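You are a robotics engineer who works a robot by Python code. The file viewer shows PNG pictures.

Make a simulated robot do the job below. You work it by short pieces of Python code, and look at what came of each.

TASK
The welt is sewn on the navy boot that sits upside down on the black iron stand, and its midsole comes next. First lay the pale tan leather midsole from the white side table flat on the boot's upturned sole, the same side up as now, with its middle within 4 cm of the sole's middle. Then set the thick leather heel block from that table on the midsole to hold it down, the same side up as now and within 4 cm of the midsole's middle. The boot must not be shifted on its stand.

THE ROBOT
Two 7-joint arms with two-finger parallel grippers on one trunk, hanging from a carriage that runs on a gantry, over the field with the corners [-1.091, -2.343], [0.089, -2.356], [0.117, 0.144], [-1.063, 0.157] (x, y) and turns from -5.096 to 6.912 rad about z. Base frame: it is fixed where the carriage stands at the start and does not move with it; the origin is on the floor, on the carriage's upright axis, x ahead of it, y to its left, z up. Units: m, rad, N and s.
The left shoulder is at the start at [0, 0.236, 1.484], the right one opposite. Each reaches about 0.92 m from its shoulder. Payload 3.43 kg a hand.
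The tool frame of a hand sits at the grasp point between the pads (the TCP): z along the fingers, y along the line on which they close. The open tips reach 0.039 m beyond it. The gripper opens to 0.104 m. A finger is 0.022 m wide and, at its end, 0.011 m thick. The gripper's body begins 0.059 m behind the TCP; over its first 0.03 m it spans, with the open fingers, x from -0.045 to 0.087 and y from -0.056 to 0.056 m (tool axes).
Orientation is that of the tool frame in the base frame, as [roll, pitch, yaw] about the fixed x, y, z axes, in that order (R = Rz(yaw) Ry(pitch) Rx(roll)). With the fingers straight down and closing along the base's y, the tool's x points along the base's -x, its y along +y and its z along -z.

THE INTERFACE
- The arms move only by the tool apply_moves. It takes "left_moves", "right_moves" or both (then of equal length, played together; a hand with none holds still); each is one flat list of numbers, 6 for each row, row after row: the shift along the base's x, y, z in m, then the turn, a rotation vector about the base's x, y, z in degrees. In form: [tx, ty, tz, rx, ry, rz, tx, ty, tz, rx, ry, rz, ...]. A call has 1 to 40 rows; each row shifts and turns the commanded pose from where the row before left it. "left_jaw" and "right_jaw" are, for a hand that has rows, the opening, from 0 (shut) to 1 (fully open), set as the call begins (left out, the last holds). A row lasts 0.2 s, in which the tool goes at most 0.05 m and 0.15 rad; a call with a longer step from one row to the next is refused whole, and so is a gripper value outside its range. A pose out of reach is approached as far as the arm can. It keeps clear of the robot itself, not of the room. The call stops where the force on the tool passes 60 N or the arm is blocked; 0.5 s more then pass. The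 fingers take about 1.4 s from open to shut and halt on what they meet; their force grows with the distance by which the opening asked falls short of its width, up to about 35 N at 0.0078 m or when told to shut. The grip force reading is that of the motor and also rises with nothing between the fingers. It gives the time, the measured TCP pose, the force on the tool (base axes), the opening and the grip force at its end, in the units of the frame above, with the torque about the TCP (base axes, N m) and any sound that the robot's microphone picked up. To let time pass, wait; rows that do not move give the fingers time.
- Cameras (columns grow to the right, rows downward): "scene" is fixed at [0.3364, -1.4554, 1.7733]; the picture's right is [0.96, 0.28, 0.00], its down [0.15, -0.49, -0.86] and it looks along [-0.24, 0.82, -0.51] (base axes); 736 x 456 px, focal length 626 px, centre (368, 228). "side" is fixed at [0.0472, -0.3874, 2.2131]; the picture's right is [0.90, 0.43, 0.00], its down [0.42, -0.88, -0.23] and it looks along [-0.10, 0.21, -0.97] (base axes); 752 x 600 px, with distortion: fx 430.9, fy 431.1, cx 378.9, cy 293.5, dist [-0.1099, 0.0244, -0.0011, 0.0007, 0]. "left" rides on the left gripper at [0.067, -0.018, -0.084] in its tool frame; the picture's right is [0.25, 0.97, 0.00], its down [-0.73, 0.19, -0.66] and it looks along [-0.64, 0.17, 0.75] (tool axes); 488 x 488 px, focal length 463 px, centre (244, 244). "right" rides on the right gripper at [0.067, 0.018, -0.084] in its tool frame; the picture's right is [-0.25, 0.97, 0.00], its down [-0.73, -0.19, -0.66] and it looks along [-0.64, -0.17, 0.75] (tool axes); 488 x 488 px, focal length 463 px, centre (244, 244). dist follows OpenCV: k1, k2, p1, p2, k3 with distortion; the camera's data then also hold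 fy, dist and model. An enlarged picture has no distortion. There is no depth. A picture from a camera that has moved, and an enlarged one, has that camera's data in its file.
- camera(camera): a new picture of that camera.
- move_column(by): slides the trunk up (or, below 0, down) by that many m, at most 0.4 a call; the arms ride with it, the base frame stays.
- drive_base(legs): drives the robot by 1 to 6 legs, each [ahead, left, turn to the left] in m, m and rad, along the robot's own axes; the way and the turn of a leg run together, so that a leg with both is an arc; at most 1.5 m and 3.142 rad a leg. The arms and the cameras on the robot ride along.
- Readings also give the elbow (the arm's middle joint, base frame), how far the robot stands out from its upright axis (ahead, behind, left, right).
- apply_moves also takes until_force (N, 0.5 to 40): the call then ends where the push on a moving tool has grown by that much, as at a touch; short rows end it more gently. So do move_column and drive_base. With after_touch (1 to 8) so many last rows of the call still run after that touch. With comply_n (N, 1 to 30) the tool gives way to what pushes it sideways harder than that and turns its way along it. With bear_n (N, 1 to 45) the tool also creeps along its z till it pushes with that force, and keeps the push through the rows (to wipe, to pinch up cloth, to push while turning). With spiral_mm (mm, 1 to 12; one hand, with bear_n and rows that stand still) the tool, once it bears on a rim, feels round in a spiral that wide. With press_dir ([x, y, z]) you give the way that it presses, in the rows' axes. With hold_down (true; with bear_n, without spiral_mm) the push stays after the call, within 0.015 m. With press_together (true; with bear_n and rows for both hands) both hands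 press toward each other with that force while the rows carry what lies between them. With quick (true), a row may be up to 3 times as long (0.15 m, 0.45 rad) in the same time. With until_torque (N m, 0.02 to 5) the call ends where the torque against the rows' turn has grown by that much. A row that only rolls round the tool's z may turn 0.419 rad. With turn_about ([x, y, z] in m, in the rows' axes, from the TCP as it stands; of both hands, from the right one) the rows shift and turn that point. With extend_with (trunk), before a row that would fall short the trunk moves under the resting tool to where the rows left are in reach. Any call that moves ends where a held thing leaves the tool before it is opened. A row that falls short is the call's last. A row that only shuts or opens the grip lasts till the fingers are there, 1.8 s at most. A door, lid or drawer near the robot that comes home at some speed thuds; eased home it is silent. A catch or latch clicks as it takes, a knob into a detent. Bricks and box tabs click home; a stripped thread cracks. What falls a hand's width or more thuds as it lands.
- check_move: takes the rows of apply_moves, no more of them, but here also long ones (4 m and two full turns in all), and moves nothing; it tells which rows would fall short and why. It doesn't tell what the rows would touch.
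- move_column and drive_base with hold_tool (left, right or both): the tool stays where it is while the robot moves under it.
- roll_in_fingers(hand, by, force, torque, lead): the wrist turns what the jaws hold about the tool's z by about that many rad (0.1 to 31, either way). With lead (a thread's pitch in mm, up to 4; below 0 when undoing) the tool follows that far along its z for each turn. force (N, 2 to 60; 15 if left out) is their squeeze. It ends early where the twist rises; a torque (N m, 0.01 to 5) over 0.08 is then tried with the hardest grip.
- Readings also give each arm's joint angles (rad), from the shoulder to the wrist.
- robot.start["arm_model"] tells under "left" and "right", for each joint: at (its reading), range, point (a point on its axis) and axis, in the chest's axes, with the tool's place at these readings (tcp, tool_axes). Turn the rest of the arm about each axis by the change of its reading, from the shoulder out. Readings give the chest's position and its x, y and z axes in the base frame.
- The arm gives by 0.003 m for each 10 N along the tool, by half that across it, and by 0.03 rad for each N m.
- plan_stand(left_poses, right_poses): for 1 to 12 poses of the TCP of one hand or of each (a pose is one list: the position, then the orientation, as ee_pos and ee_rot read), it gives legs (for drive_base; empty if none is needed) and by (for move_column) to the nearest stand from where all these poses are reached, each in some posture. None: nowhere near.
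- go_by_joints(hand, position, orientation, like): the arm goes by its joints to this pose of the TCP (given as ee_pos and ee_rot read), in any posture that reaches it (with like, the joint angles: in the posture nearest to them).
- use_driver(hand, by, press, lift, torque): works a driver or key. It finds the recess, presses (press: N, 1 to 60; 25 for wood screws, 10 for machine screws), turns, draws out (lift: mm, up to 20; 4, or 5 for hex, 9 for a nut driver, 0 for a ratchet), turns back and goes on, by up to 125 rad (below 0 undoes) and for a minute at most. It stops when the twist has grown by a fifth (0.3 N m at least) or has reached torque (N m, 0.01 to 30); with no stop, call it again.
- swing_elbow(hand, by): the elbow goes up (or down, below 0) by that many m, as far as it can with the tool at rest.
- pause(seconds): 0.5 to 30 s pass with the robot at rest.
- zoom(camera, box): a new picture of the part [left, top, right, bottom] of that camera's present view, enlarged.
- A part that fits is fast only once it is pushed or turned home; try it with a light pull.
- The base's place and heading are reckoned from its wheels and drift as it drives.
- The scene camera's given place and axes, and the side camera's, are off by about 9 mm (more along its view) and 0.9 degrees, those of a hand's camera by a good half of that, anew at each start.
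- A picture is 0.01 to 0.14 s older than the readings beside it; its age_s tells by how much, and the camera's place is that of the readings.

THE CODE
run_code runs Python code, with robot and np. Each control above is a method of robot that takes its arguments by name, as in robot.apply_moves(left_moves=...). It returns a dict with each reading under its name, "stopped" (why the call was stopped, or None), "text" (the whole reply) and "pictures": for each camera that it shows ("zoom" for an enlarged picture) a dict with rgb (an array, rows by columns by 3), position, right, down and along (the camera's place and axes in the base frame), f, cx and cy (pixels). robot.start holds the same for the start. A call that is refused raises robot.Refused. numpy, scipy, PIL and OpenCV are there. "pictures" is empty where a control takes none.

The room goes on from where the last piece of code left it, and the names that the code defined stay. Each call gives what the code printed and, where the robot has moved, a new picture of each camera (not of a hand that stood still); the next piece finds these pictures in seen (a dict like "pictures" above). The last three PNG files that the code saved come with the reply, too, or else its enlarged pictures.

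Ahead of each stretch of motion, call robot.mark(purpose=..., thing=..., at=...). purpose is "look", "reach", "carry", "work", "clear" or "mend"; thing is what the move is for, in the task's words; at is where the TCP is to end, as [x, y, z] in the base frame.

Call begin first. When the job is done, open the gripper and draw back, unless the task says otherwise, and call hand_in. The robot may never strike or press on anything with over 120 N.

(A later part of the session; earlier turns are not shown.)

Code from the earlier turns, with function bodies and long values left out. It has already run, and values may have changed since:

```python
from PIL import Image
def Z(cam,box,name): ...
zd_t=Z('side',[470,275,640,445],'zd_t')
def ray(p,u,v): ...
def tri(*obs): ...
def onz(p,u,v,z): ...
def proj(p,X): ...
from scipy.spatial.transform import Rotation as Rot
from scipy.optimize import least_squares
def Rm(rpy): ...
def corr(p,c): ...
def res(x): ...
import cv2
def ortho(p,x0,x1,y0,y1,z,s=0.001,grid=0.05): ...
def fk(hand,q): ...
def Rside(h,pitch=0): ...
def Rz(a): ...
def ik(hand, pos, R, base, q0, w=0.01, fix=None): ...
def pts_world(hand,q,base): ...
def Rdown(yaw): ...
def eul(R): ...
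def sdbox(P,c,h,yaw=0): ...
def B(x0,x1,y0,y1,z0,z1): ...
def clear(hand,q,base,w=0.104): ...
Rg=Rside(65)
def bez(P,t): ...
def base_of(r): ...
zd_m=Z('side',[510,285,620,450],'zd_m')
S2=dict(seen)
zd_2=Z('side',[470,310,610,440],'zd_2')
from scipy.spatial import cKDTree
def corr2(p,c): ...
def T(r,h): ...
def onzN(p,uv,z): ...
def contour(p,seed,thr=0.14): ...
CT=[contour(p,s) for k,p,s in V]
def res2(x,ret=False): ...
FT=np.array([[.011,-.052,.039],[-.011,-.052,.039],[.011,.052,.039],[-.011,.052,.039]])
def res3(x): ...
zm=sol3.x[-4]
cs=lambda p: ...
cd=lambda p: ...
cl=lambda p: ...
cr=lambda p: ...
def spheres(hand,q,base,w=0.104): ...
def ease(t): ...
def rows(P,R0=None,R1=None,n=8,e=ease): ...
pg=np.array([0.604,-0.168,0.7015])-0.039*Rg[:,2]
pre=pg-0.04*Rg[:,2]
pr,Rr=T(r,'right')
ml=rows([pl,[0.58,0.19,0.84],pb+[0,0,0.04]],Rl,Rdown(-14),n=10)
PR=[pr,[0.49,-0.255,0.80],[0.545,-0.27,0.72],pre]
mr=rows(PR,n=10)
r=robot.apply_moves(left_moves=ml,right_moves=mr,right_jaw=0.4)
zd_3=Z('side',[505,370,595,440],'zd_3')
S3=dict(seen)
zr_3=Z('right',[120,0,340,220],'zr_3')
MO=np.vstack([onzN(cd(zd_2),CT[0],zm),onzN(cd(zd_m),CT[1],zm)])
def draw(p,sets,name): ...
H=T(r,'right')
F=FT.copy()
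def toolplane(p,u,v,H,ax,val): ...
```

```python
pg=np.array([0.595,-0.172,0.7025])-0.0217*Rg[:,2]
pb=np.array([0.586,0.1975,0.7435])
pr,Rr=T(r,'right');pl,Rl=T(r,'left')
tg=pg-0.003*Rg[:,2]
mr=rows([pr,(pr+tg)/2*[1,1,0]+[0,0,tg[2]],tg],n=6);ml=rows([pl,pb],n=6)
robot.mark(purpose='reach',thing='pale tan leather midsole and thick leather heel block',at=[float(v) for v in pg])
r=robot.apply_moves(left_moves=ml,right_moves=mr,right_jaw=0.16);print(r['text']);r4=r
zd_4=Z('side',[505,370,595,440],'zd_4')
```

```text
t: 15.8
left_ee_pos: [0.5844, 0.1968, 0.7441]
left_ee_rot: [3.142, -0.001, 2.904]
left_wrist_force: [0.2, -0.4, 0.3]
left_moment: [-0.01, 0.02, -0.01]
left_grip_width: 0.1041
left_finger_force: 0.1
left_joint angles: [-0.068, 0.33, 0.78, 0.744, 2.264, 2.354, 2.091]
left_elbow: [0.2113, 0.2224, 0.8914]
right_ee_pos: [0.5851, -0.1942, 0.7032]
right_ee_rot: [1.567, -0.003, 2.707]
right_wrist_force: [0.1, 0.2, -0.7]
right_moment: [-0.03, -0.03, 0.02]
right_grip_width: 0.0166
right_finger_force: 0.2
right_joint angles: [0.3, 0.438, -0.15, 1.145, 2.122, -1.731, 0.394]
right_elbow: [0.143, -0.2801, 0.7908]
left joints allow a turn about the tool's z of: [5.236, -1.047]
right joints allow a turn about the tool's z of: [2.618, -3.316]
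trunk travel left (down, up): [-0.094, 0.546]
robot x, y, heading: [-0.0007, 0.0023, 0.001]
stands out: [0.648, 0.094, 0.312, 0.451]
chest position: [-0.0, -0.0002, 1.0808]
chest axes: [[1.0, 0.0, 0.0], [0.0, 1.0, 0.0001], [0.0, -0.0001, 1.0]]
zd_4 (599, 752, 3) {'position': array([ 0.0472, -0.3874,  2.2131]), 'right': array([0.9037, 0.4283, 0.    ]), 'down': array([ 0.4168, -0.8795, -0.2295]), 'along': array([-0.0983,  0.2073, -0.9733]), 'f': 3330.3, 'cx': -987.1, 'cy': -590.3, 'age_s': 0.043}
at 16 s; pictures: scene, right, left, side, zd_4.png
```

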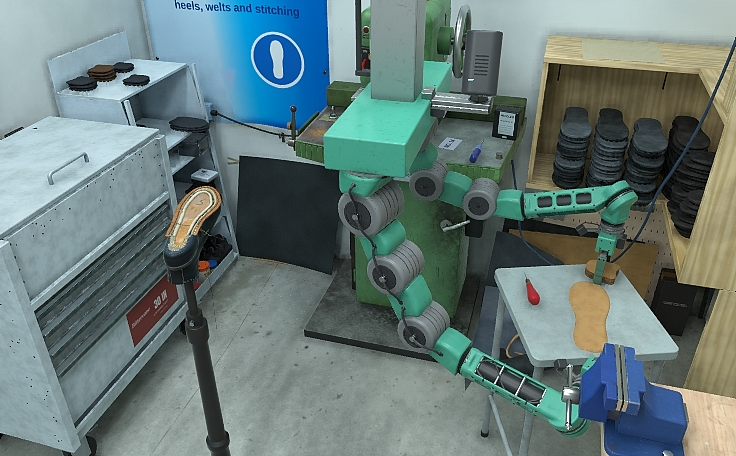

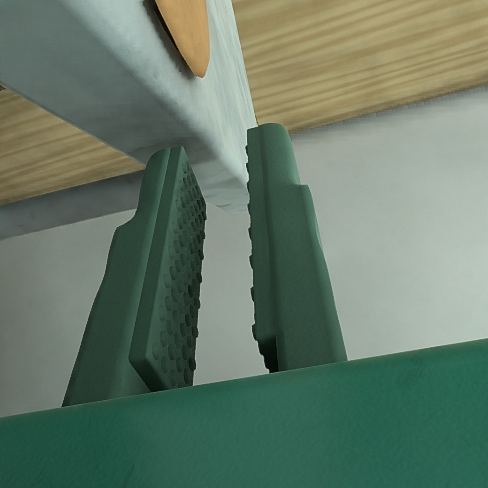

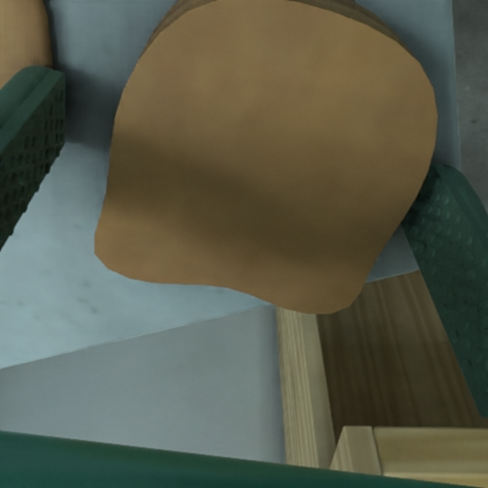

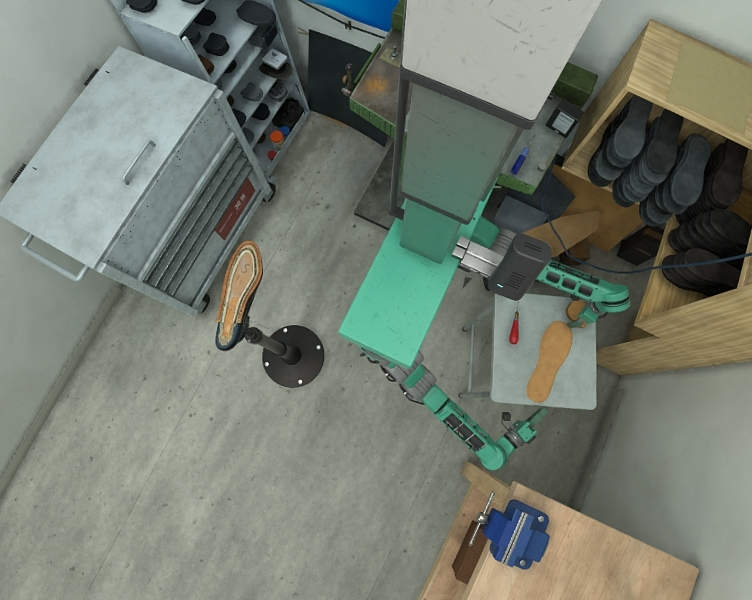

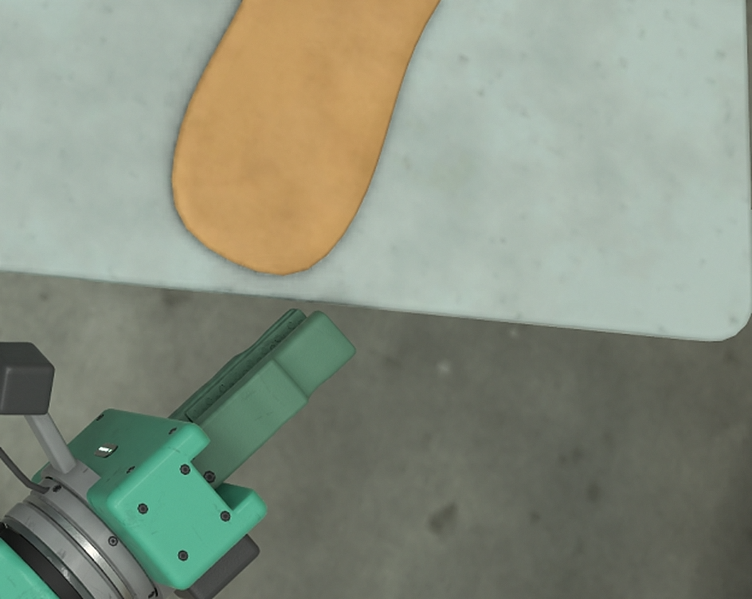

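```python
S4=dict(seen)
zd_5=Z('side',[480,285,620,440],'zd_5')
zs_5=Z('scene',[490,240,690,390],'zs_5')
a=[ortho(p,0.40,0.72,-0.25,0.30,zm) for p in (cs(zs_5),cd(zd_5),cl(S4['left']))]
Image.fromarray(np.hstack(a)).save('o1.png')
```

```text
zd_5 (599, 752, 3) {'position': array([ 0.0472, -0.3874,  2.2131]), 'right': array([0.9037, 0.4283, 0.    ]), 'down': array([ 0.4168, -0.8795, -0.2295]), 'along': array([-0.0983,  0.2073, -0.9733]), 'f': 1589.3, 'cx': -277.6, 'cy': 31.7, 'age_s': 0.043}
zs_5 (456, 736, 3) {'position': array([ 0.3364, -1.4554,  1.7733]), 'right': array([0.9589, 0.2839, 0.    ]), 'down': array([ 0.1459, -0.4929, -0.8578]), 'along': array([-0.2435,  0.8225, -0.514 ]), 'f': 1904.3, 'cx': -306.9, 'cy': -36.5, 'age_s': 0.035}
at 16 s; pictures: zd_5.png, zs_5.png, o1.png
```

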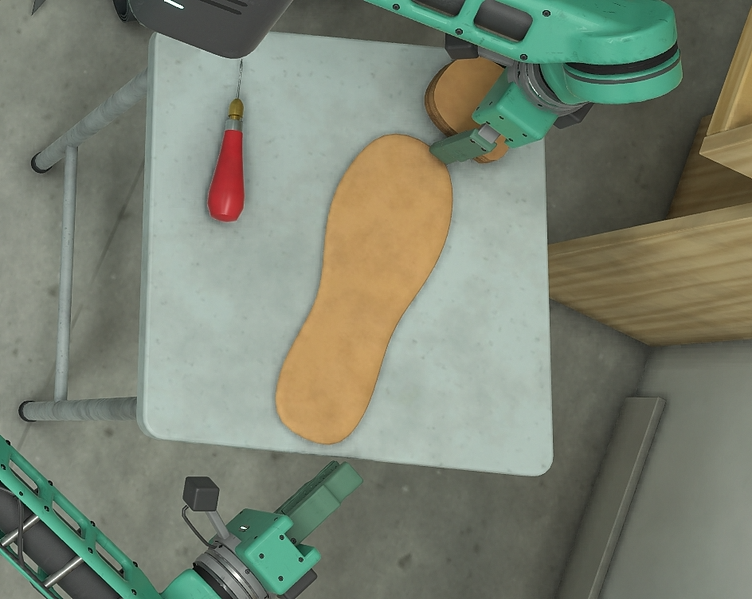

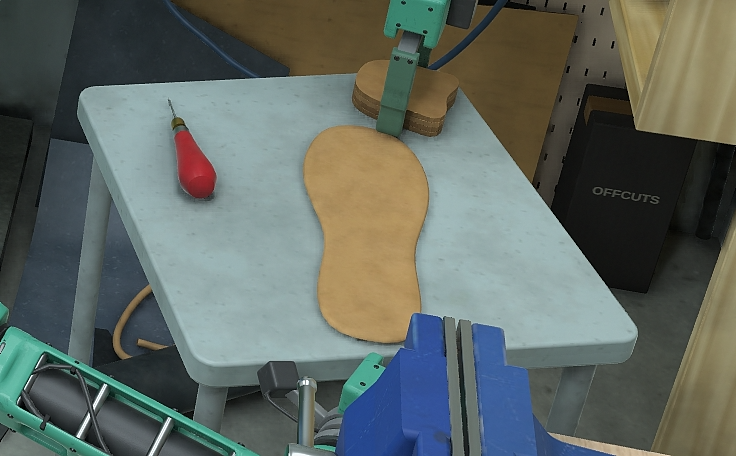

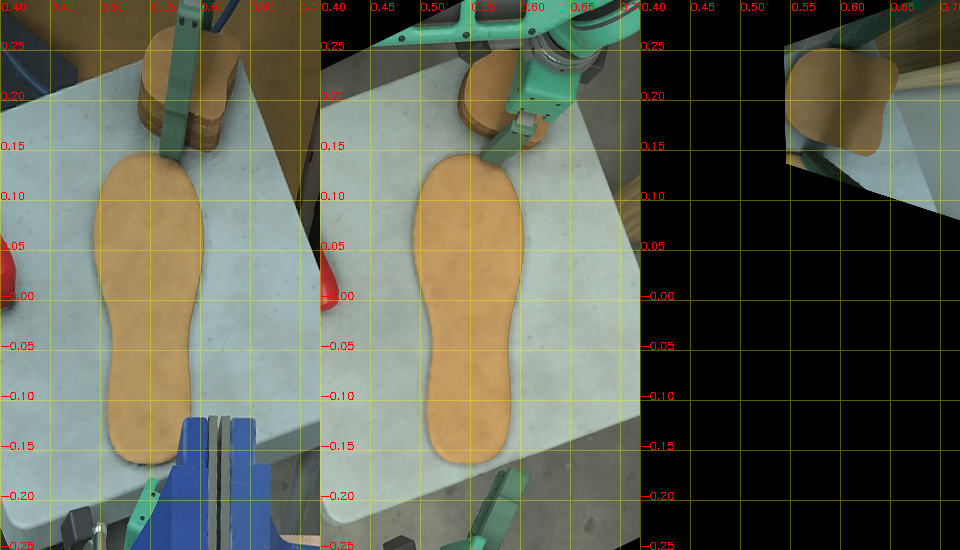

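```python
pl,Rl=T(r,'left')
pd_=np.array([0.549,0.045,0.7455])
PL=[pl,pl+[0,0,0.04],pl+[0,0,0.065],pd_+[0,0,0.05],pd_+[0,0,0.02],pd_]
for i in range(12): print(bez(PL,ease(i/11)))
ml=rows(PL,n=11)
ck=robot.check_move(left_moves=ml);print(ck['text'])
if 'fall short' not in ck['text']:
    robot.mark(purpose='mend',thing='pale tan leather midsole',at=[0.597,0.022,0.742])
    r=robot.apply_moves(left_moves=ml);print(r['text']);r5=r
```

```text
[0.5844 0.1968 0.7441]
[0.5844 0.1968 0.7487]
[0.5842 0.1959 0.7602]
[0.5828 0.1899 0.7744]
[0.5786 0.1719 0.786 ]
[0.5712 0.14   0.7908]
[0.5622 0.1018 0.7874]
[0.5548 0.0699 0.7777]
[0.5506 0.0519 0.7655]
[0.5492 0.0459 0.7548]
[0.549  0.045  0.7479]
[0.549  0.045  0.7455]
every row is in reach
t: 18.4
left_ee_pos: [0.5506, 0.0429, 0.745]
left_ee_rot: [3.139, 0.0, 2.894]
left_wrist_force: [0.1, 0.0, 0.5]
left_moment: [0.03, -0.05, 0.0]
left_grip_width: 0.1041
left_finger_force: 0.0
left_joint angles: [-0.337, 0.321, 0.77, 0.78, 2.241, 2.386, 2.332]
left_elbow: [0.2, 0.1669, 0.8853]
right_ee_pos: [0.5859, -0.1953, 0.7035]
right_ee_rot: [1.569, -0.002, 2.708]
right_wrist_force: [0.7, 0.5, -0.3]
right_moment: [0.01, -0.01, 0.03]
right_grip_width: 0.0166
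right_finger_force: 0.0
right_joint angles: [0.3, 0.436, -0.148, 1.148, 2.122, -1.731, 0.398]
right_elbow: [0.1454, -0.281, 0.7919]
left joints allow a turn about the tool's z of: [5.411, -0.698]
trunk travel left (down, up): [-0.094, 0.546]
robot x, y, heading: [-0.0007, 0.0023, 0.001]
stands out: [0.611, 0.094, 0.326, 0.452]
chest position: [-0.0003, 0.0005, 1.0803]
chest axes: [[1.0, 0.0, 0.0], [0.0, 1.0, 0.0], [0.0, 0.0, 1.0]]
at 18 s; pictures: scene, left, side
```

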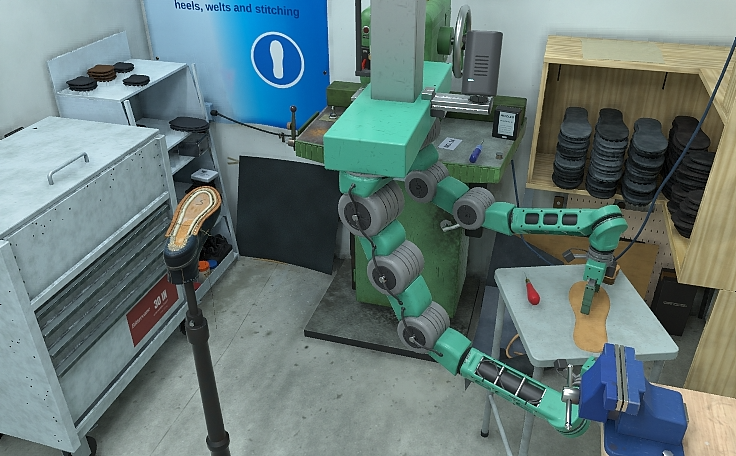

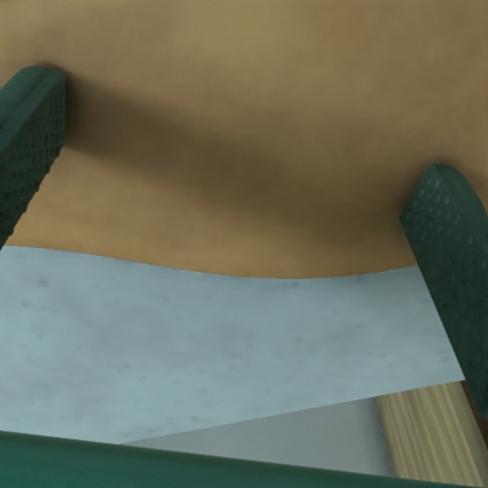

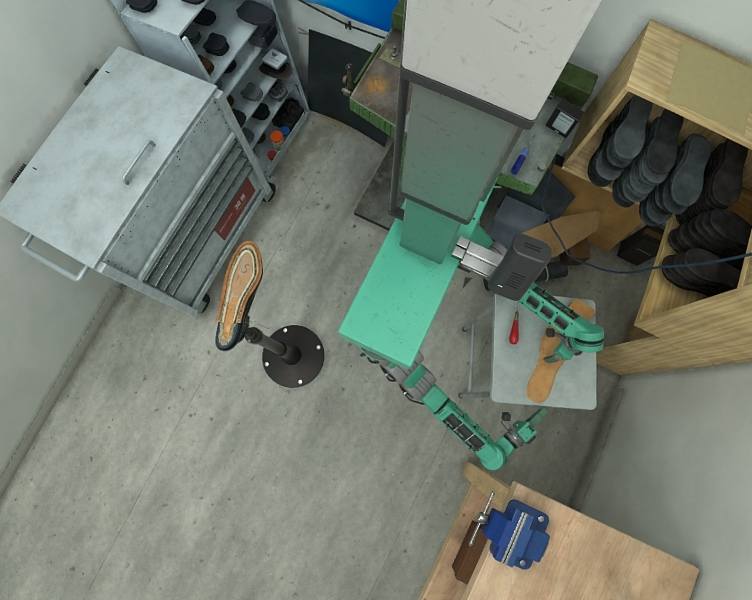

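```python
ml=[0.0]*12+rows([[0,0,0],[0.048,-0.027,0]],n=9)
r=robot.apply_moves(left_moves=ml,bear_n=4);print(r['text']);r6=r
zd_6=Z('side',[505,370,595,440],'zd_6')
zd_6b=Z('side',[480,285,620,440],'zd_6b')
```

```text
t: 21.1
left_ee_pos: [0.5989, 0.0171, 0.7447]
left_ee_rot: [3.141, 0.0, 2.894]
left_wrist_force: [-2.7, 1.9, 6.9]
left_moment: [-0.01, 0.11, 0.0]
left_grip_width: 0.1035
left_finger_force: 0.0
left_joint angles: [-0.351, 0.646, 0.518, 0.606, 2.36, 2.21, 2.463]
left_elbow: [0.2461, 0.1467, 0.9201]
right_ee_pos: [0.5843, -0.1941, 0.7028]
right_ee_rot: [1.569, -0.002, 2.708]
right_wrist_force: [1.1, 0.3, -0.9]
right_moment: [0.01, -0.01, 0.02]
right_grip_width: 0.0166
right_finger_force: 0.0
right_joint angles: [0.3, 0.436, -0.148, 1.15, 2.122, -1.731, 0.398]
right_elbow: [0.144, -0.2814, 0.7897]
left joints allow a turn about the tool's z of: [5.585, -0.524]
trunk travel left (down, up): [-0.094, 0.546]
robot x, y, heading: [-0.0007, 0.0023, 0.001]
stands out: [0.656, 0.096, 0.327, 0.451]
chest position: [-0.0003, 0.0009, 1.0803]
chest axes: [[1.0, 0.0, 0.0], [0.0, 1.0, 0.0002], [0.0, -0.0002, 1.0]]
zd_6 (599, 752, 3) {'position': array([ 0.0472, -0.3874,  2.2131]), 'right': array([0.9037, 0.4283, 0.    ]), 'down': array([ 0.4168, -0.8795, -0.2295]), 'along': array([-0.0983,  0.2073, -0.9733]), 'f': 3330.3, 'cx': -987.1, 'cy': -590.3, 'age_s': 0.027}
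zd_6b (599, 752, 3) {'position': array([ 0.0472, -0.3874,  2.2131]), 'right': array([0.9037, 0.4283, 0.    ]), 'down': array([ 0.4168, -0.8795, -0.2295]), 'along': array([-0.0983,  0.2073, -0.9733]), 'f': 1589.3, 'cx': -277.6, 'cy': 31.7, 'age_s': 0.027}
at 21 s; pictures: scene, left, side, zd_6.png, zd_6b.png
```

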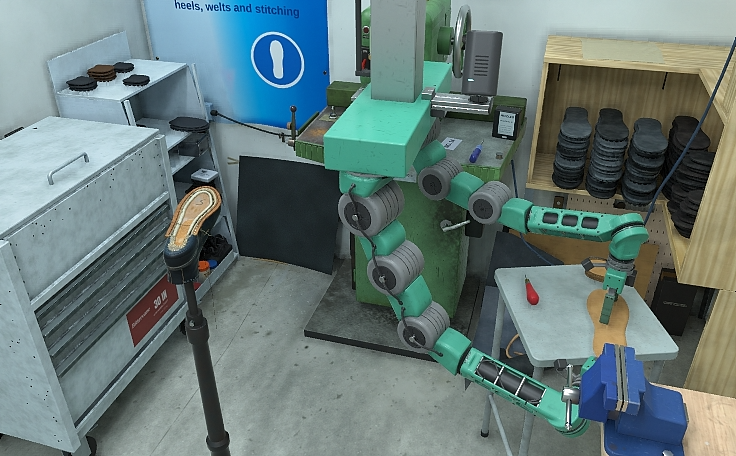

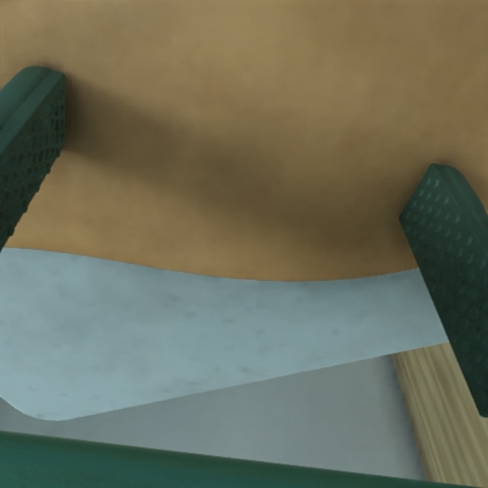

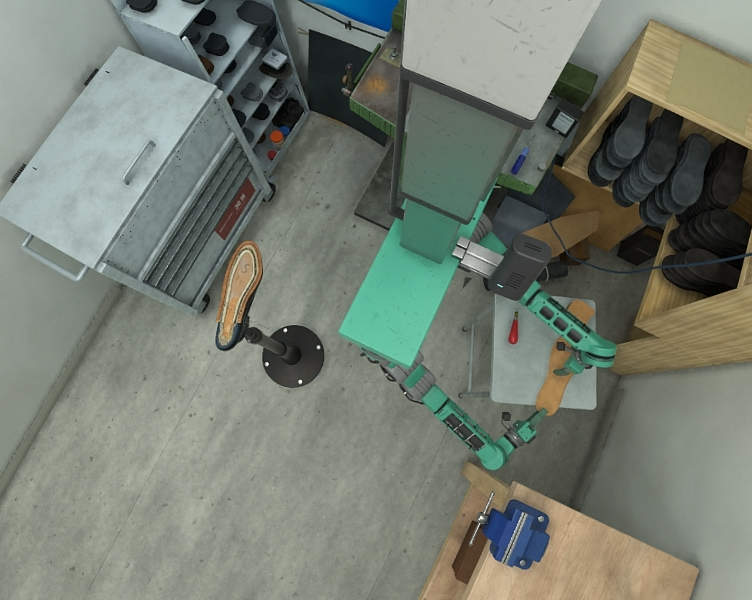

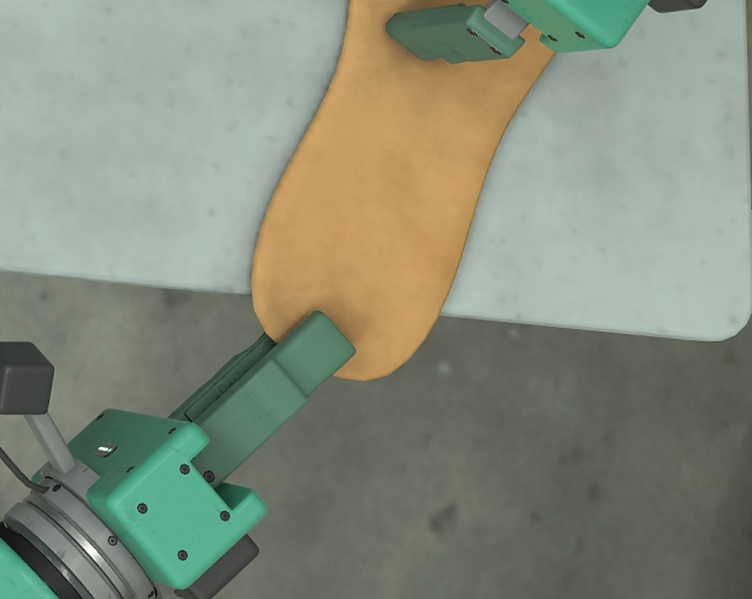

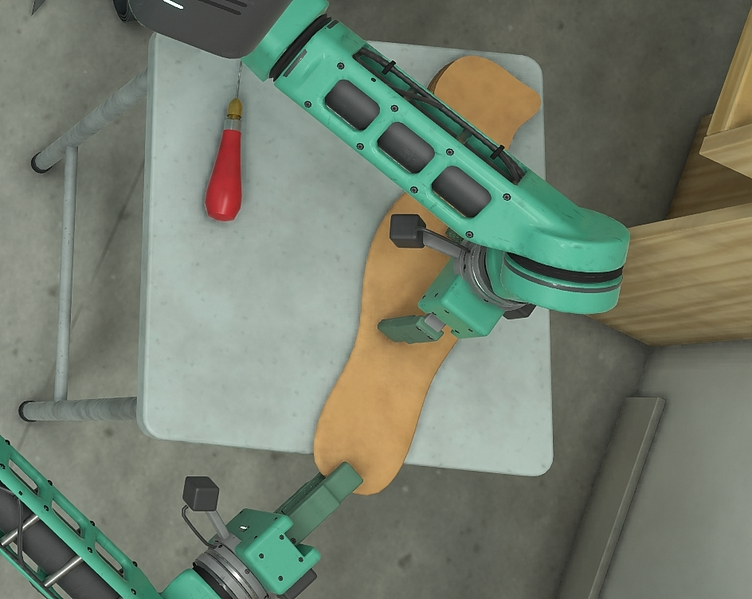

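```python
zr_6=Z('right',[100,60,340,300],'zr_6')
def redc(p):
    im=p['rgb'].astype(float);m=(im[...,0]>120)&(im[...,0]>2.2*im[...,1]);v,u=np.nonzero(m);return onz(cd(p),u.mean(),v.mean(),0.715)
for p in (zd_t,zd_m,zd_2,zd_5,zd_6b): print(redc(p))
Image.fromarray(ortho(cd(zd_6),0.54,0.66,-0.22,-0.12,zm,0.00025,0.01)).save('o1.png')
H=T(r,'right')
for uv,y in(((318,310),.0145),((356,351),.0145),((209,476),.0222),((185,469),.056)):
    X=toolplane(cd(zd_6),*uv,H,1,y);print(uv,X,H[0]+H[1]@X)
```

```text
zr_6 (488, 488, 3) {'position': array([ 0.4894, -0.2417,  0.7199]), 'right': array([ 0.2284, -0.1103,  0.9673]), 'down': array([ 0.386 , -0.9019, -0.194 ]), 'along': array([ 0.8938,  0.4176, -0.1634]), 'f': 942.3, 'cx': 292.8, 'cy': 374.1, 'age_s': 0.047}
[0.3929 0.0263 0.715 ]
[0.3929 0.0265 0.715 ]
[0.3933 0.0263 0.715 ]
[0.3932 0.0259 0.715 ]
[0.391  0.0252 0.715 ]
(318, 310) [0.0104 0.0145 0.0229] [ 0.5844 -0.169   0.7174]
(356, 351) [-0.0123  0.0145  0.0236] [ 0.6054 -0.1779  0.7173]
(209, 476) [-0.0071  0.0222 -0.0638] [ 0.5639 -0.255   0.7249]
(185, 469) [ 0.0107  0.056  -0.0772] [ 0.5422 -0.2598  0.7587]
at 21 s; pictures: zr_6.png, o1.png
```

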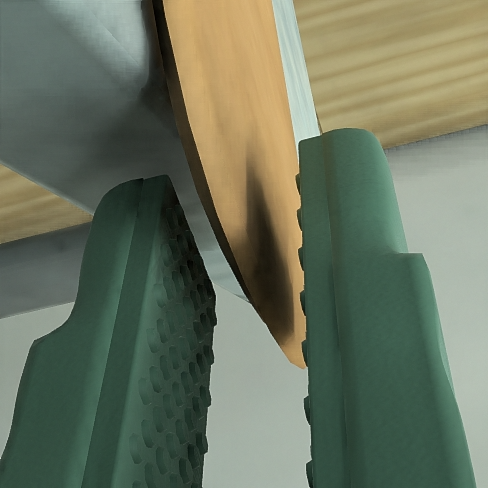

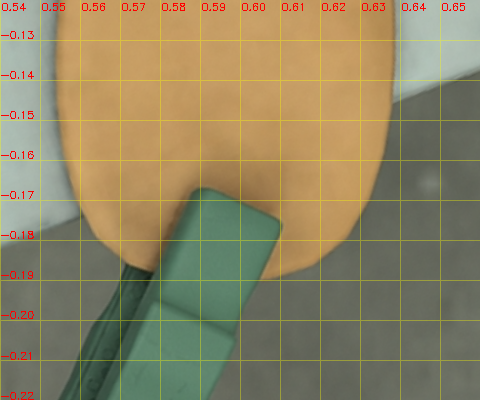

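```python
pl,Rl=T(r,'left');pb=np.array([0.586,0.1975,0.7465])
PL=[pl,pl+[0,0,0.05],pl+[0,0.03,0.06],pb+[0,0,0.06],pb+[0,0,0.06],pb+[0,0,0.035],pb+[0,0,0.001]]
for i in range(14): print(bez(PL,ease(i/13)))
ml=rows(PL,n=13)
mr=[0,0,0.0015,0,0,0]+[0]*6+rows([np.zeros(3),0.0028*Rg[:,2]],n=2)+[0.0]*54
ck=robot.check_move(left_moves=ml,right_moves=mr);print(ck['text'])
if 'fall short' not in ck['text']:
    robot.mark(purpose='reach',thing='pale tan leather midsole and thick leather heel block',at=[float(v) for v in pb])
    r=robot.apply_moves(left_moves=ml,right_moves=mr,right_jaw=0);print(r['text']);r7=r
    zd_7=Z('side',[480,285,620,440],'zd_7');print(redc(zd_7))
```

```text
[0.5989 0.0171 0.7447]
[0.5989 0.0172 0.7496]
[0.5988 0.0193 0.7615]
[0.5984 0.0282 0.7757]
[0.5972 0.0493 0.7882]
[0.5949 0.0834 0.7967]
[0.5919 0.1236 0.8006]
[0.5891 0.159  0.7997]
[0.5872 0.1824 0.7941]
[0.5863 0.1935 0.7843]
[0.5861 0.1969 0.772 ]
[0.586  0.1975 0.7599]
[0.586  0.1975 0.7509]
[0.586  0.1975 0.7475]
every row is in reach
t: 24.2
left_ee_pos: [0.5854, 0.1989, 0.7448]
left_ee_rot: [3.139, 0.0, 2.894]
left_wrist_force: [-0.7, -0.3, -0.3]
left_moment: [0.0, -0.01, -0.02]
left_grip_width: 0.1041
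left_finger_force: 0.0
left_joint angles: [-0.066, 0.33, 0.791, 0.73, 2.265, 2.349, 2.086]
left_elbow: [0.2139, 0.2226, 0.8887]
right_ee_pos: [0.586, -0.1924, 0.7041]
right_ee_rot: [1.571, -0.002, 2.708]
right_wrist_force: [-0.5, -0.4, -0.5]
right_moment: [-0.07, -0.01, -0.03]
right_grip_width: 0.0054
right_finger_force: 32.9
right_joint angles: [0.295, 0.431, -0.145, 1.159, 2.115, -1.723, 0.401]
right_elbow: [0.143, -0.2786, 0.7888]
left joints allow a turn about the tool's z of: [5.236, -1.047]
right joints allow a turn about the tool's z of: [2.618, -3.316]
trunk travel left (down, up): [-0.094, 0.546]
robot x, y, heading: [-0.0007, 0.0023, 0.001]
stands out: [0.648, 0.094, 0.311, 0.449]
chest position: [-0.0005, 0.0006, 1.0805]
chest axes: [[1.0, 0.0, -0.0002], [0.0, 1.0, 0.0], [0.0002, 0.0, 1.0]]
zd_7 (599, 752, 3) {'position': array([ 0.0472, -0.3874,  2.2131]), 'right': array([0.9037, 0.4283, 0.    ]), 'down': array([ 0.4168, -0.8795, -0.2295]), 'along': array([-0.0983,  0.2073, -0.9733]), 'f': 1589.3, 'cx': -277.6, 'cy': 31.7, 'age_s': 0.051}
[0.391  0.0256 0.715 ]
at 24 s; pictures: scene, right, left, side, zd_7.png
```

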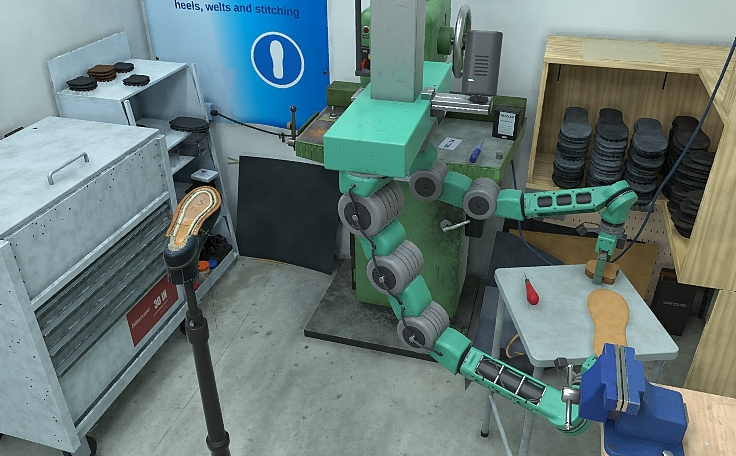

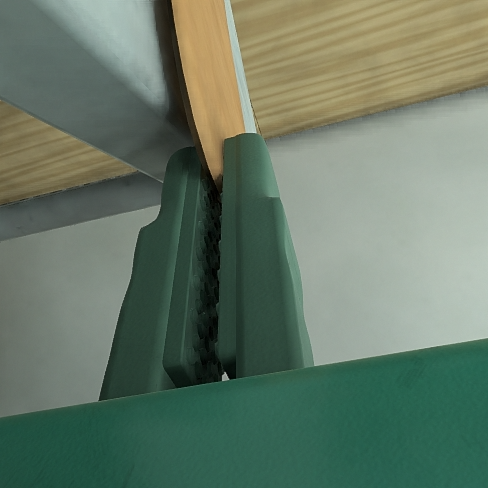

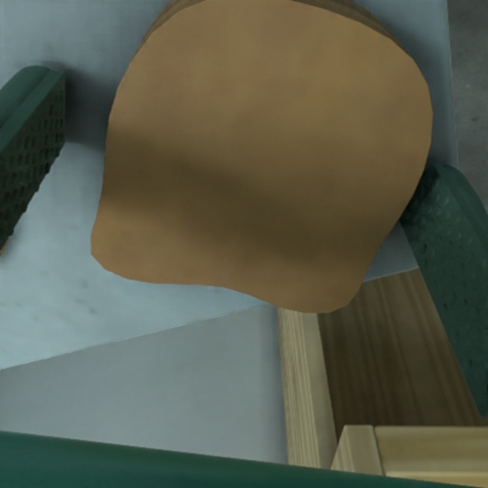

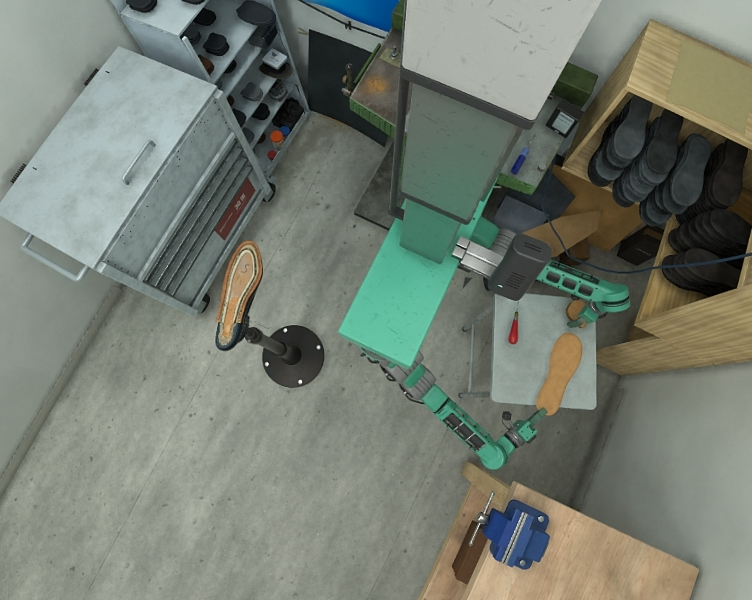

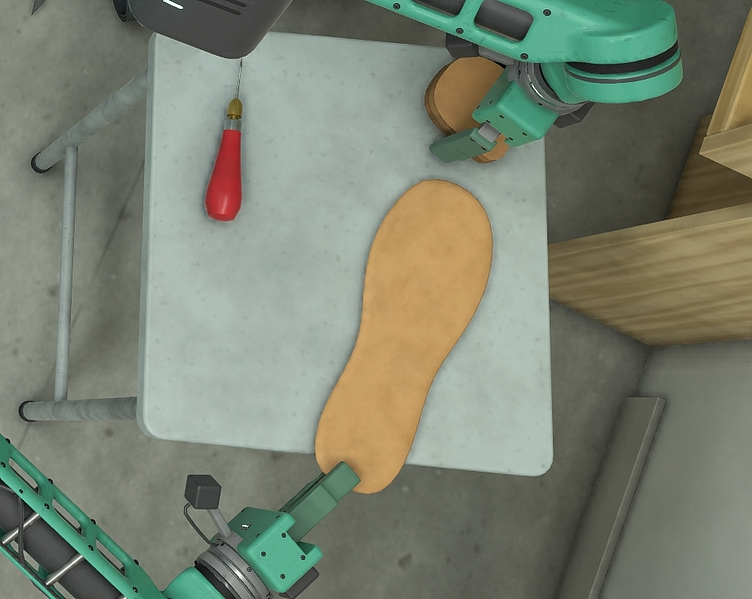

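```python
cM=contour(zd_7,(420,280));W=onzN(cd(zd_7),cM,0.705);H=T(r,'right');MT=(W-H[0])@H[1]
print('midsole bbox',W.min(0),W.max(0))
r=robot.apply_moves(left_moves=[0]*6,left_jaw=0.68);print(r['left_grip_width'],r['left_finger_force'],r['left_ee_pos'],r['left_wrist_force'],r['stopped']);r8=r
if 0.074<r['left_grip_width']<0.09 and r['left_finger_force']>15:
    pr,Rr=T(r,'right');pl,Rl=T(r,'left')
    er=np.array([0.49,-0.175,0.765]);el=np.array([0.52,0.265,0.81])
    mr=rows([pr,pr+[0,0,0.035],pr+[-0.03,0,0.055],er],n=9);ml=rows([pl,pl+[0,0,0.04],pl+[-0.02,0.02,0.062],el],n=9)
    ck=robot.check_move(left_moves=ml,right_moves=mr);print(ck['text'])
    if 'fall short' not in ck['text']:
        robot.mark(purpose='carry',thing='pale tan leather midsole and thick leather heel block',at=[-0.405,-0.49,1.022])
        r=robot.apply_moves(left_moves=ml,right_moves=mr);print(r['text']);r9=r
        zd_9=Z('side',[470,265,620,440],'zd_9');zs_9=Z('scene',[470,200,690,390],'zs_9')
```

```text
midsole bbox [ 0.542  -0.1882  0.705 ] [0.6522 0.1198 0.705 ]
0.083 34.6 [0.5855, 0.1988, 0.7447] [0.1, 0.1, 0.1] None
every row is in reach
t: 27.5
left_ee_pos: [0.5181, 0.2633, 0.8087]
left_ee_rot: [3.141, -0.002, 2.894]
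left_wrist_force: [-0.9, 0.7, -1.8]
left_moment: [-0.01, -0.02, 0.02]
left_grip_width: 0.083
left_finger_force: 34.7
left_joint angles: [0.052, -0.016, 1.232, 0.791, 2.004, 2.686, 1.705]
left_elbow: [0.1617, 0.2429, 0.8989]
right_ee_pos: [0.4881, -0.1738, 0.7655]
right_ee_rot: [1.574, 0.001, 2.709]
right_wrist_force: [0.1, 0.5, -1.7]
right_moment: [-0.2, 0.01, -0.03]
right_grip_width: 0.0054
right_finger_force: 33.5
right_joint angles: [0.323, 0.026, -0.019, 1.686, 2.098, -1.759, 0.665]
right_elbow: [0.0422, -0.2478, 0.7553]
left joints allow a turn about the tool's z of: [4.887, -1.396]
right joints allow a turn about the tool's z of: [2.269, -3.665]
trunk travel left (down, up): [-0.094, 0.546]
robot x, y, heading: [-0.0007, 0.0023, 0.001]
stands out: [0.578, 0.094, 0.323, 0.428]
chest position: [-0.0007, 0.0007, 1.0805]
chest axes: [[1.0, 0.0, -0.0003], [0.0, 1.0, 0.0001], [0.0003, -0.0001, 1.0]]
zd_9 (599, 752, 3) {'position': array([ 0.0472, -0.3874,  2.2131]), 'right': array([0.9037, 0.4283, 0.    ]), 'down': array([ 0.4168, -0.8795, -0.2295]), 'along': array([-0.0983,  0.2073, -0.9733]), 'f': 1409.8, 'cx': -187.1, 'cy': 95.7, 'age_s': 0.041}
zs_9 (456, 736, 3) {'position': array([ 0.3364, -1.4554,  1.7733]), 'right': array([0.9589, 0.2839, 0.    ]), 'down': array([ 0.1459, -0.4929, -0.8578]), 'along': array([-0.2435,  0.8225, -0.514 ]), 'f': 1503.4, 'cx': -140.8, 'cy': 67.2, 'age_s': 0.032}
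at 28 s; pictures: scene, right, left, side, zd_9.png, zs_9.png
```

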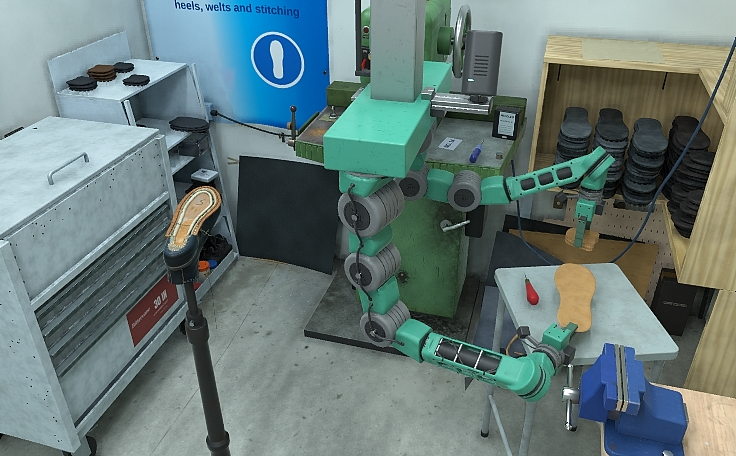

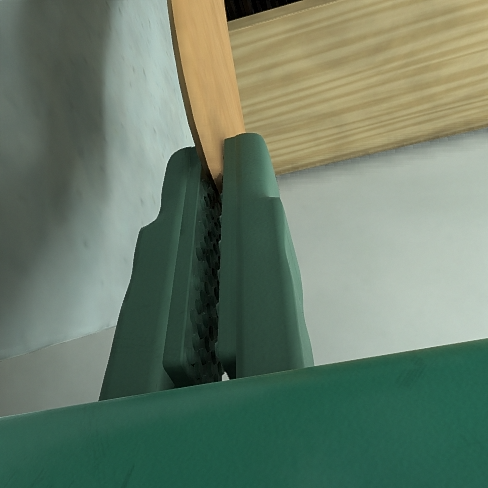

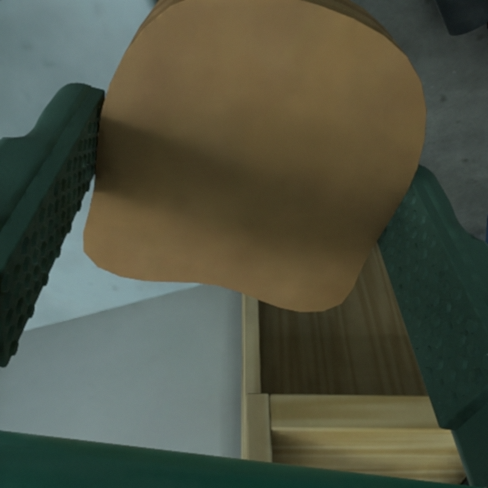

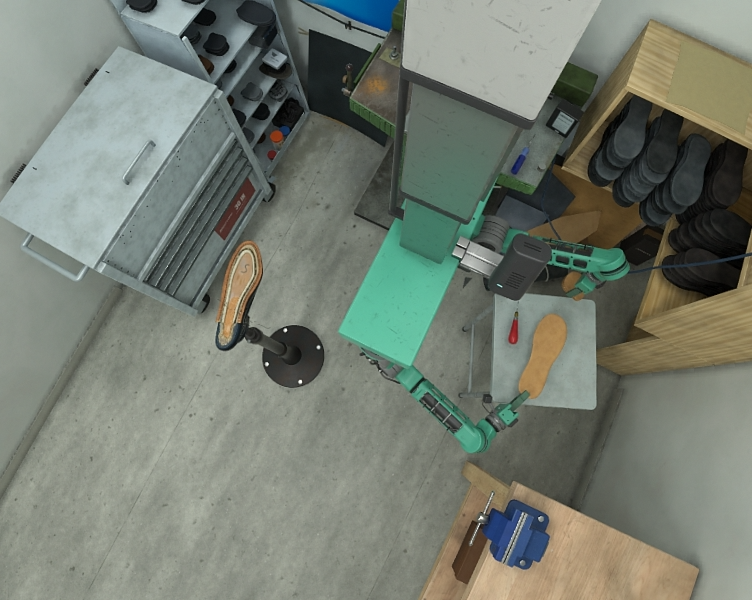

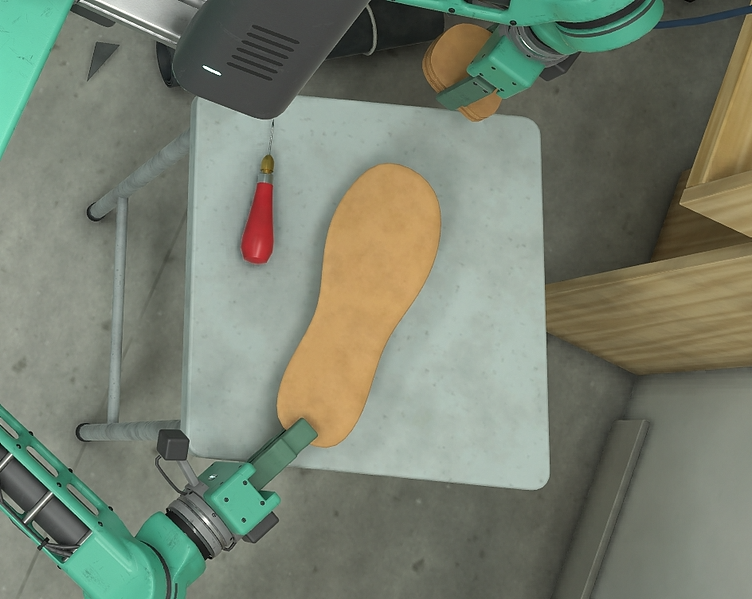

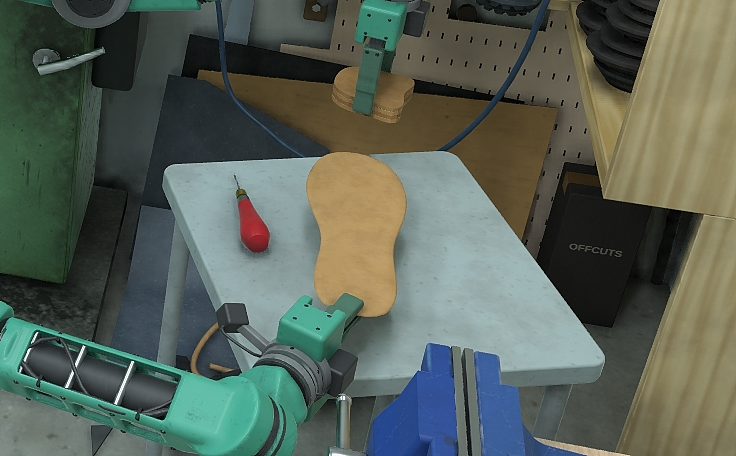

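```python
def fit_mid(H,views):
    # pose of the midsole (rotation about the pinch, and shift) from outlines
    cts=[(p,contour(p,s)) for p,s in views]
    piv=np.array([0,0,0.015])
    def pts(x): return H[0]+((MT-piv)@Rot.from_rotvec(x[:3]).as_matrix().T+piv+x[3:])@H[1].T
    def f(x):
        X=pts(x)[::6];o=list(x[3:]/0.002)
        for p,c in cts: o+=list(cKDTree(c).query(proj(p,X))[0]/2)
        return np.array(o)
    s=least_squares(f,np.zeros(6),loss='cauchy',x_scale=0.01,diff_step=None)
    return s.x,pts(s.x)
x,X=fit_mid(T(r,'right'),[(cd(zd_9),(370,250)),(cs(zs_9),(355,220))]);print(np.degrees(x[:3]),x[3:],X.min(0),X.max(0))
for dz in np.linspace(0,0.4,9):
    b=base_of(r);b[2]+=dz;print(round(dz,2),clear('right',r['right_joint angles'],b,0.005),clear('left',r['left_joint angles'],b))
th=np.radians(14);d=np.array([-0.923,-0.4365,0])-[-0.0007,0.0023,0]
for t in np.linspace(0,1,11):
    b=[d[0]*t,d[1]*t,1.48,th*t];print(round(t,1),clear('right',r['right_joint angles'],b,0.005),clear('left',r['left_joint angles'],b))
r=robot.move_column(by=0.4);print(r['stopped'],r['right_ee_pos'],r['right_grip_width'],r['right_moment'],r['left_grip_width'])
if r['stopped'] is None and r['right_grip_width']>0.004:
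    v=Rz(-th/2)@d*(th/2)/np.sin(th/2)
    r=robot.drive_base(legs=[[float(v[0]),float(v[1]),float(th)]]);print(r['text']);r10=r
```

```text
[ 0.9026 -0.3779  0.1202] [-0.0005 -0.0001  0.0003] [ 0.4459 -0.1695  0.761 ] [0.556  0.1385 0.7665]
0.0 {'benchtop': (0.085, 'wrist'), 'table': (0.01, 'body')} {'table': (0.071, 'fing')}
0.05 {'benchtop': (0.071, 'wrist'), 'vise': (0.08, 'wrist'), 'handle': (0.088, 'wrist'), 'table': (0.06, 'body')} {}
0.1 {'benchtop': (0.07, 'wrist'), 'vise': (0.065, 'wrist'), 'handle': (0.064, 'wrist')} {}
0.15 {'benchtop': (0.075, 'wrist'), 'vise': (0.065, 'wrist'), 'handle': (0.058, 'wrist')} {}
0.2 {'vise': (0.065, 'wrist'), 'handle': (0.06, 'wrist')} {}
0.25 {'vise': (0.065, 'wrist'), 'handle': (0.078, 'wrist')} {}
0.3 {'vise': (0.079, 'wrist')} {}
0.35 {} {}
0.4 {} {}
0.0 {} {}
0.1 {} {}
0.2 {} {}
0.3 {} {}
0.4 {'boot': (0.081, 'up2')} {}
0.5 {'boot': (0.071, 'up2')} {}
0.6 {'boot': (0.076, 'up2')} {}
0.7 {} {}
0.8 {} {}
0.9 {} {}
1.0 {} {}
None [0.4892, -0.1738, 1.1629] 0.0054 [-0.16, 0.0, -0.04] 0.083
t: 38.3
left_ee_pos: [-0.4764, -0.0527, 1.2091]
left_ee_rot: [3.14, -0.001, -3.126]
left_wrist_force: [0.3, -0.2, -0.5]
left_moment: [0.0, -0.01, -0.02]
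left_grip_width: 0.083
left_finger_force: 34.6
left_joint angles: [0.052, -0.023, 1.251, 0.773, 2.014, 2.674, 1.716]
left_elbow: [-0.8178, -0.1644, 1.3023]
right_ee_pos: [-0.3893, -0.4836, 1.164]
right_ee_rot: [1.572, 0.0, 2.971]
right_wrist_force: [-0.1, -0.2, -1.2]
right_moment: [-0.16, -0.02, -0.04]
right_grip_width: 0.0054
right_finger_force: 33.1
right_joint angles: [0.323, 0.026, -0.017, 1.682, 2.1, -1.759, 0.665]
right_elbow: [-0.8059, -0.6708, 1.1564]
trunk travel left (down, up): [-0.494, 0.146]
robot x, y, heading: [-0.9071, -0.4424, 0.261]
stands out: [0.579, 0.094, 0.324, 0.428]
chest position: [-0.9091, -0.4422, 1.4802]
chest axes: [[0.9657, 0.2598, 0.0002], [-0.2598, 0.9657, 0.0001], [-0.0002, -0.0001, 1.0]]
at 38 s; pictures: scene, right, left, side
```

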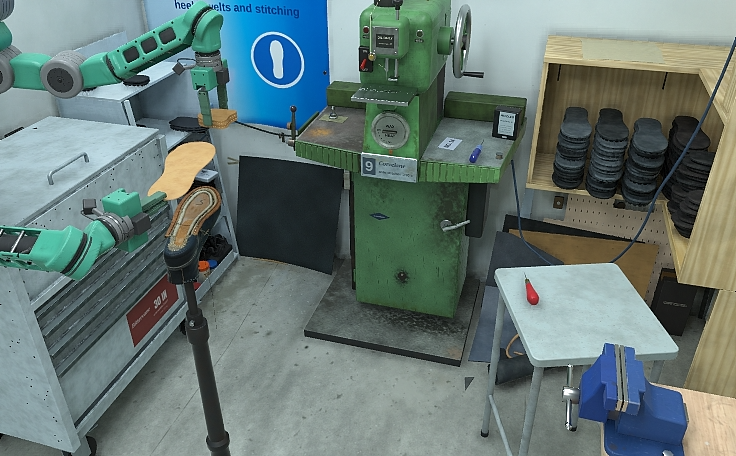

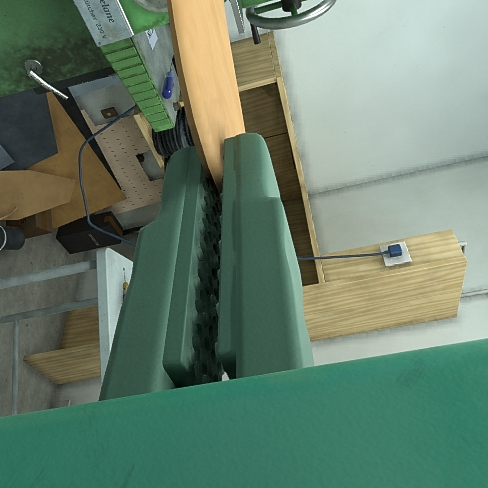

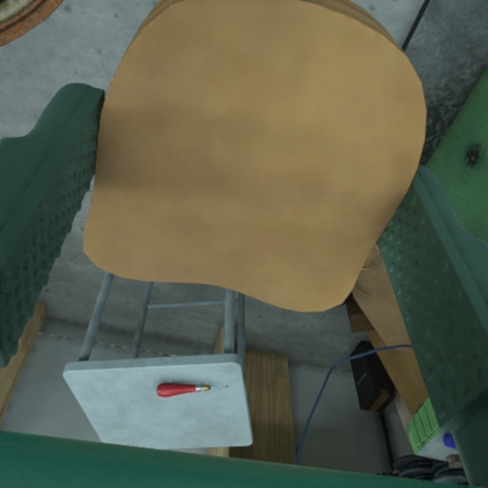

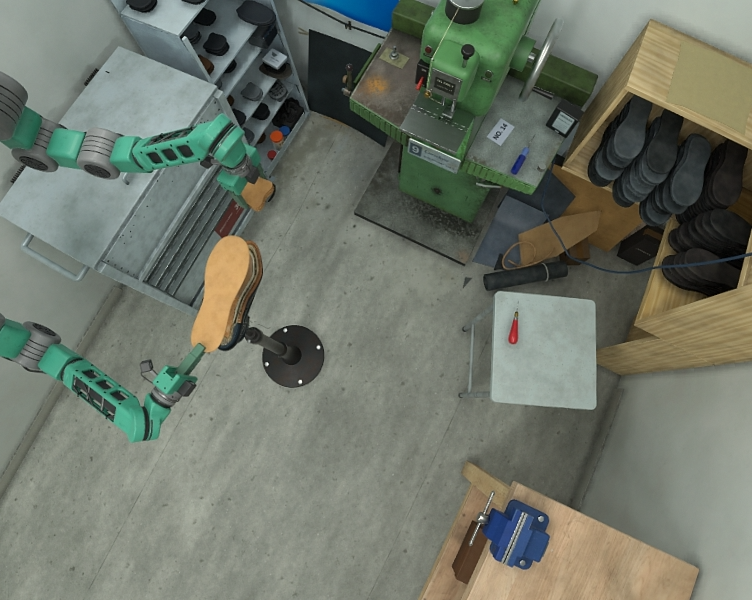

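```python
zd_10=Z('side',[130,225,290,410],'zd_10')
zs_10=Z('scene',[75,130,245,295],'zs_10')
zd_10b=Z('side',[135,320,255,410],'zd_10b')
zs_10b=Z('scene',[80,180,220,290],'zs_10b')
zs_10l=Z('scene',[160,55,260,135],'zs_10l')
```

```text
zd_10 (599, 752, 3) {'position': array([ 0.0472, -0.3874,  2.2131]), 'right': array([0.9037, 0.4283, 0.    ]), 'down': array([ 0.4168, -0.8795, -0.2295]), 'along': array([-0.0983,  0.2073, -0.9733]), 'f': 1334.8, 'cx': 918.7, 'cy': 220.2, 'age_s': 0.052}
zs_10 (456, 736, 3) {'position': array([ 0.3364, -1.4554,  1.7733]), 'right': array([0.9589, 0.2839, 0.    ]), 'down': array([ 0.1459, -0.4929, -0.8578]), 'along': array([-0.2435,  0.8225, -0.514 ]), 'f': 1731.2, 'cx': 942.8, 'cy': 270.8, 'age_s': 0.043}
zd_10b (599, 752, 3) {'position': array([ 0.0472, -0.3874,  2.2131]), 'right': array([0.9037, 0.4283, 0.    ]), 'down': array([ 0.4168, -0.8795, -0.2295]), 'along': array([-0.0983,  0.2073, -0.9733]), 'f': 2490.0, 'cx': 1475.2, 'cy': -130.7, 'age_s': 0.052}
zs_10b (456, 736, 3) {'position': array([ 0.3364, -1.4554,  1.7733]), 'right': array([0.9589, 0.2839, 0.    ]), 'down': array([ 0.1459, -0.4929, -0.8578]), 'along': array([-0.2435,  0.8225, -0.514 ]), 'f': 2596.8, 'cx': 1271.7, 'cy': 199.0, 'age_s': 0.043}
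zs_10l (456, 736, 3) {'position': array([ 0.3364, -1.4554,  1.7733]), 'right': array([0.9589, 0.2839, 0.    ]), 'down': array([ 0.1459, -0.4929, -0.8578]), 'along': array([-0.2435,  0.8225, -0.514 ]), 'f': 3570.6, 'cx': 1268.6, 'cy': 986.1, 'age_s': 0.043}
at 38 s; pictures: zd_10b.png, zs_10b.png, zs_10l.png
```

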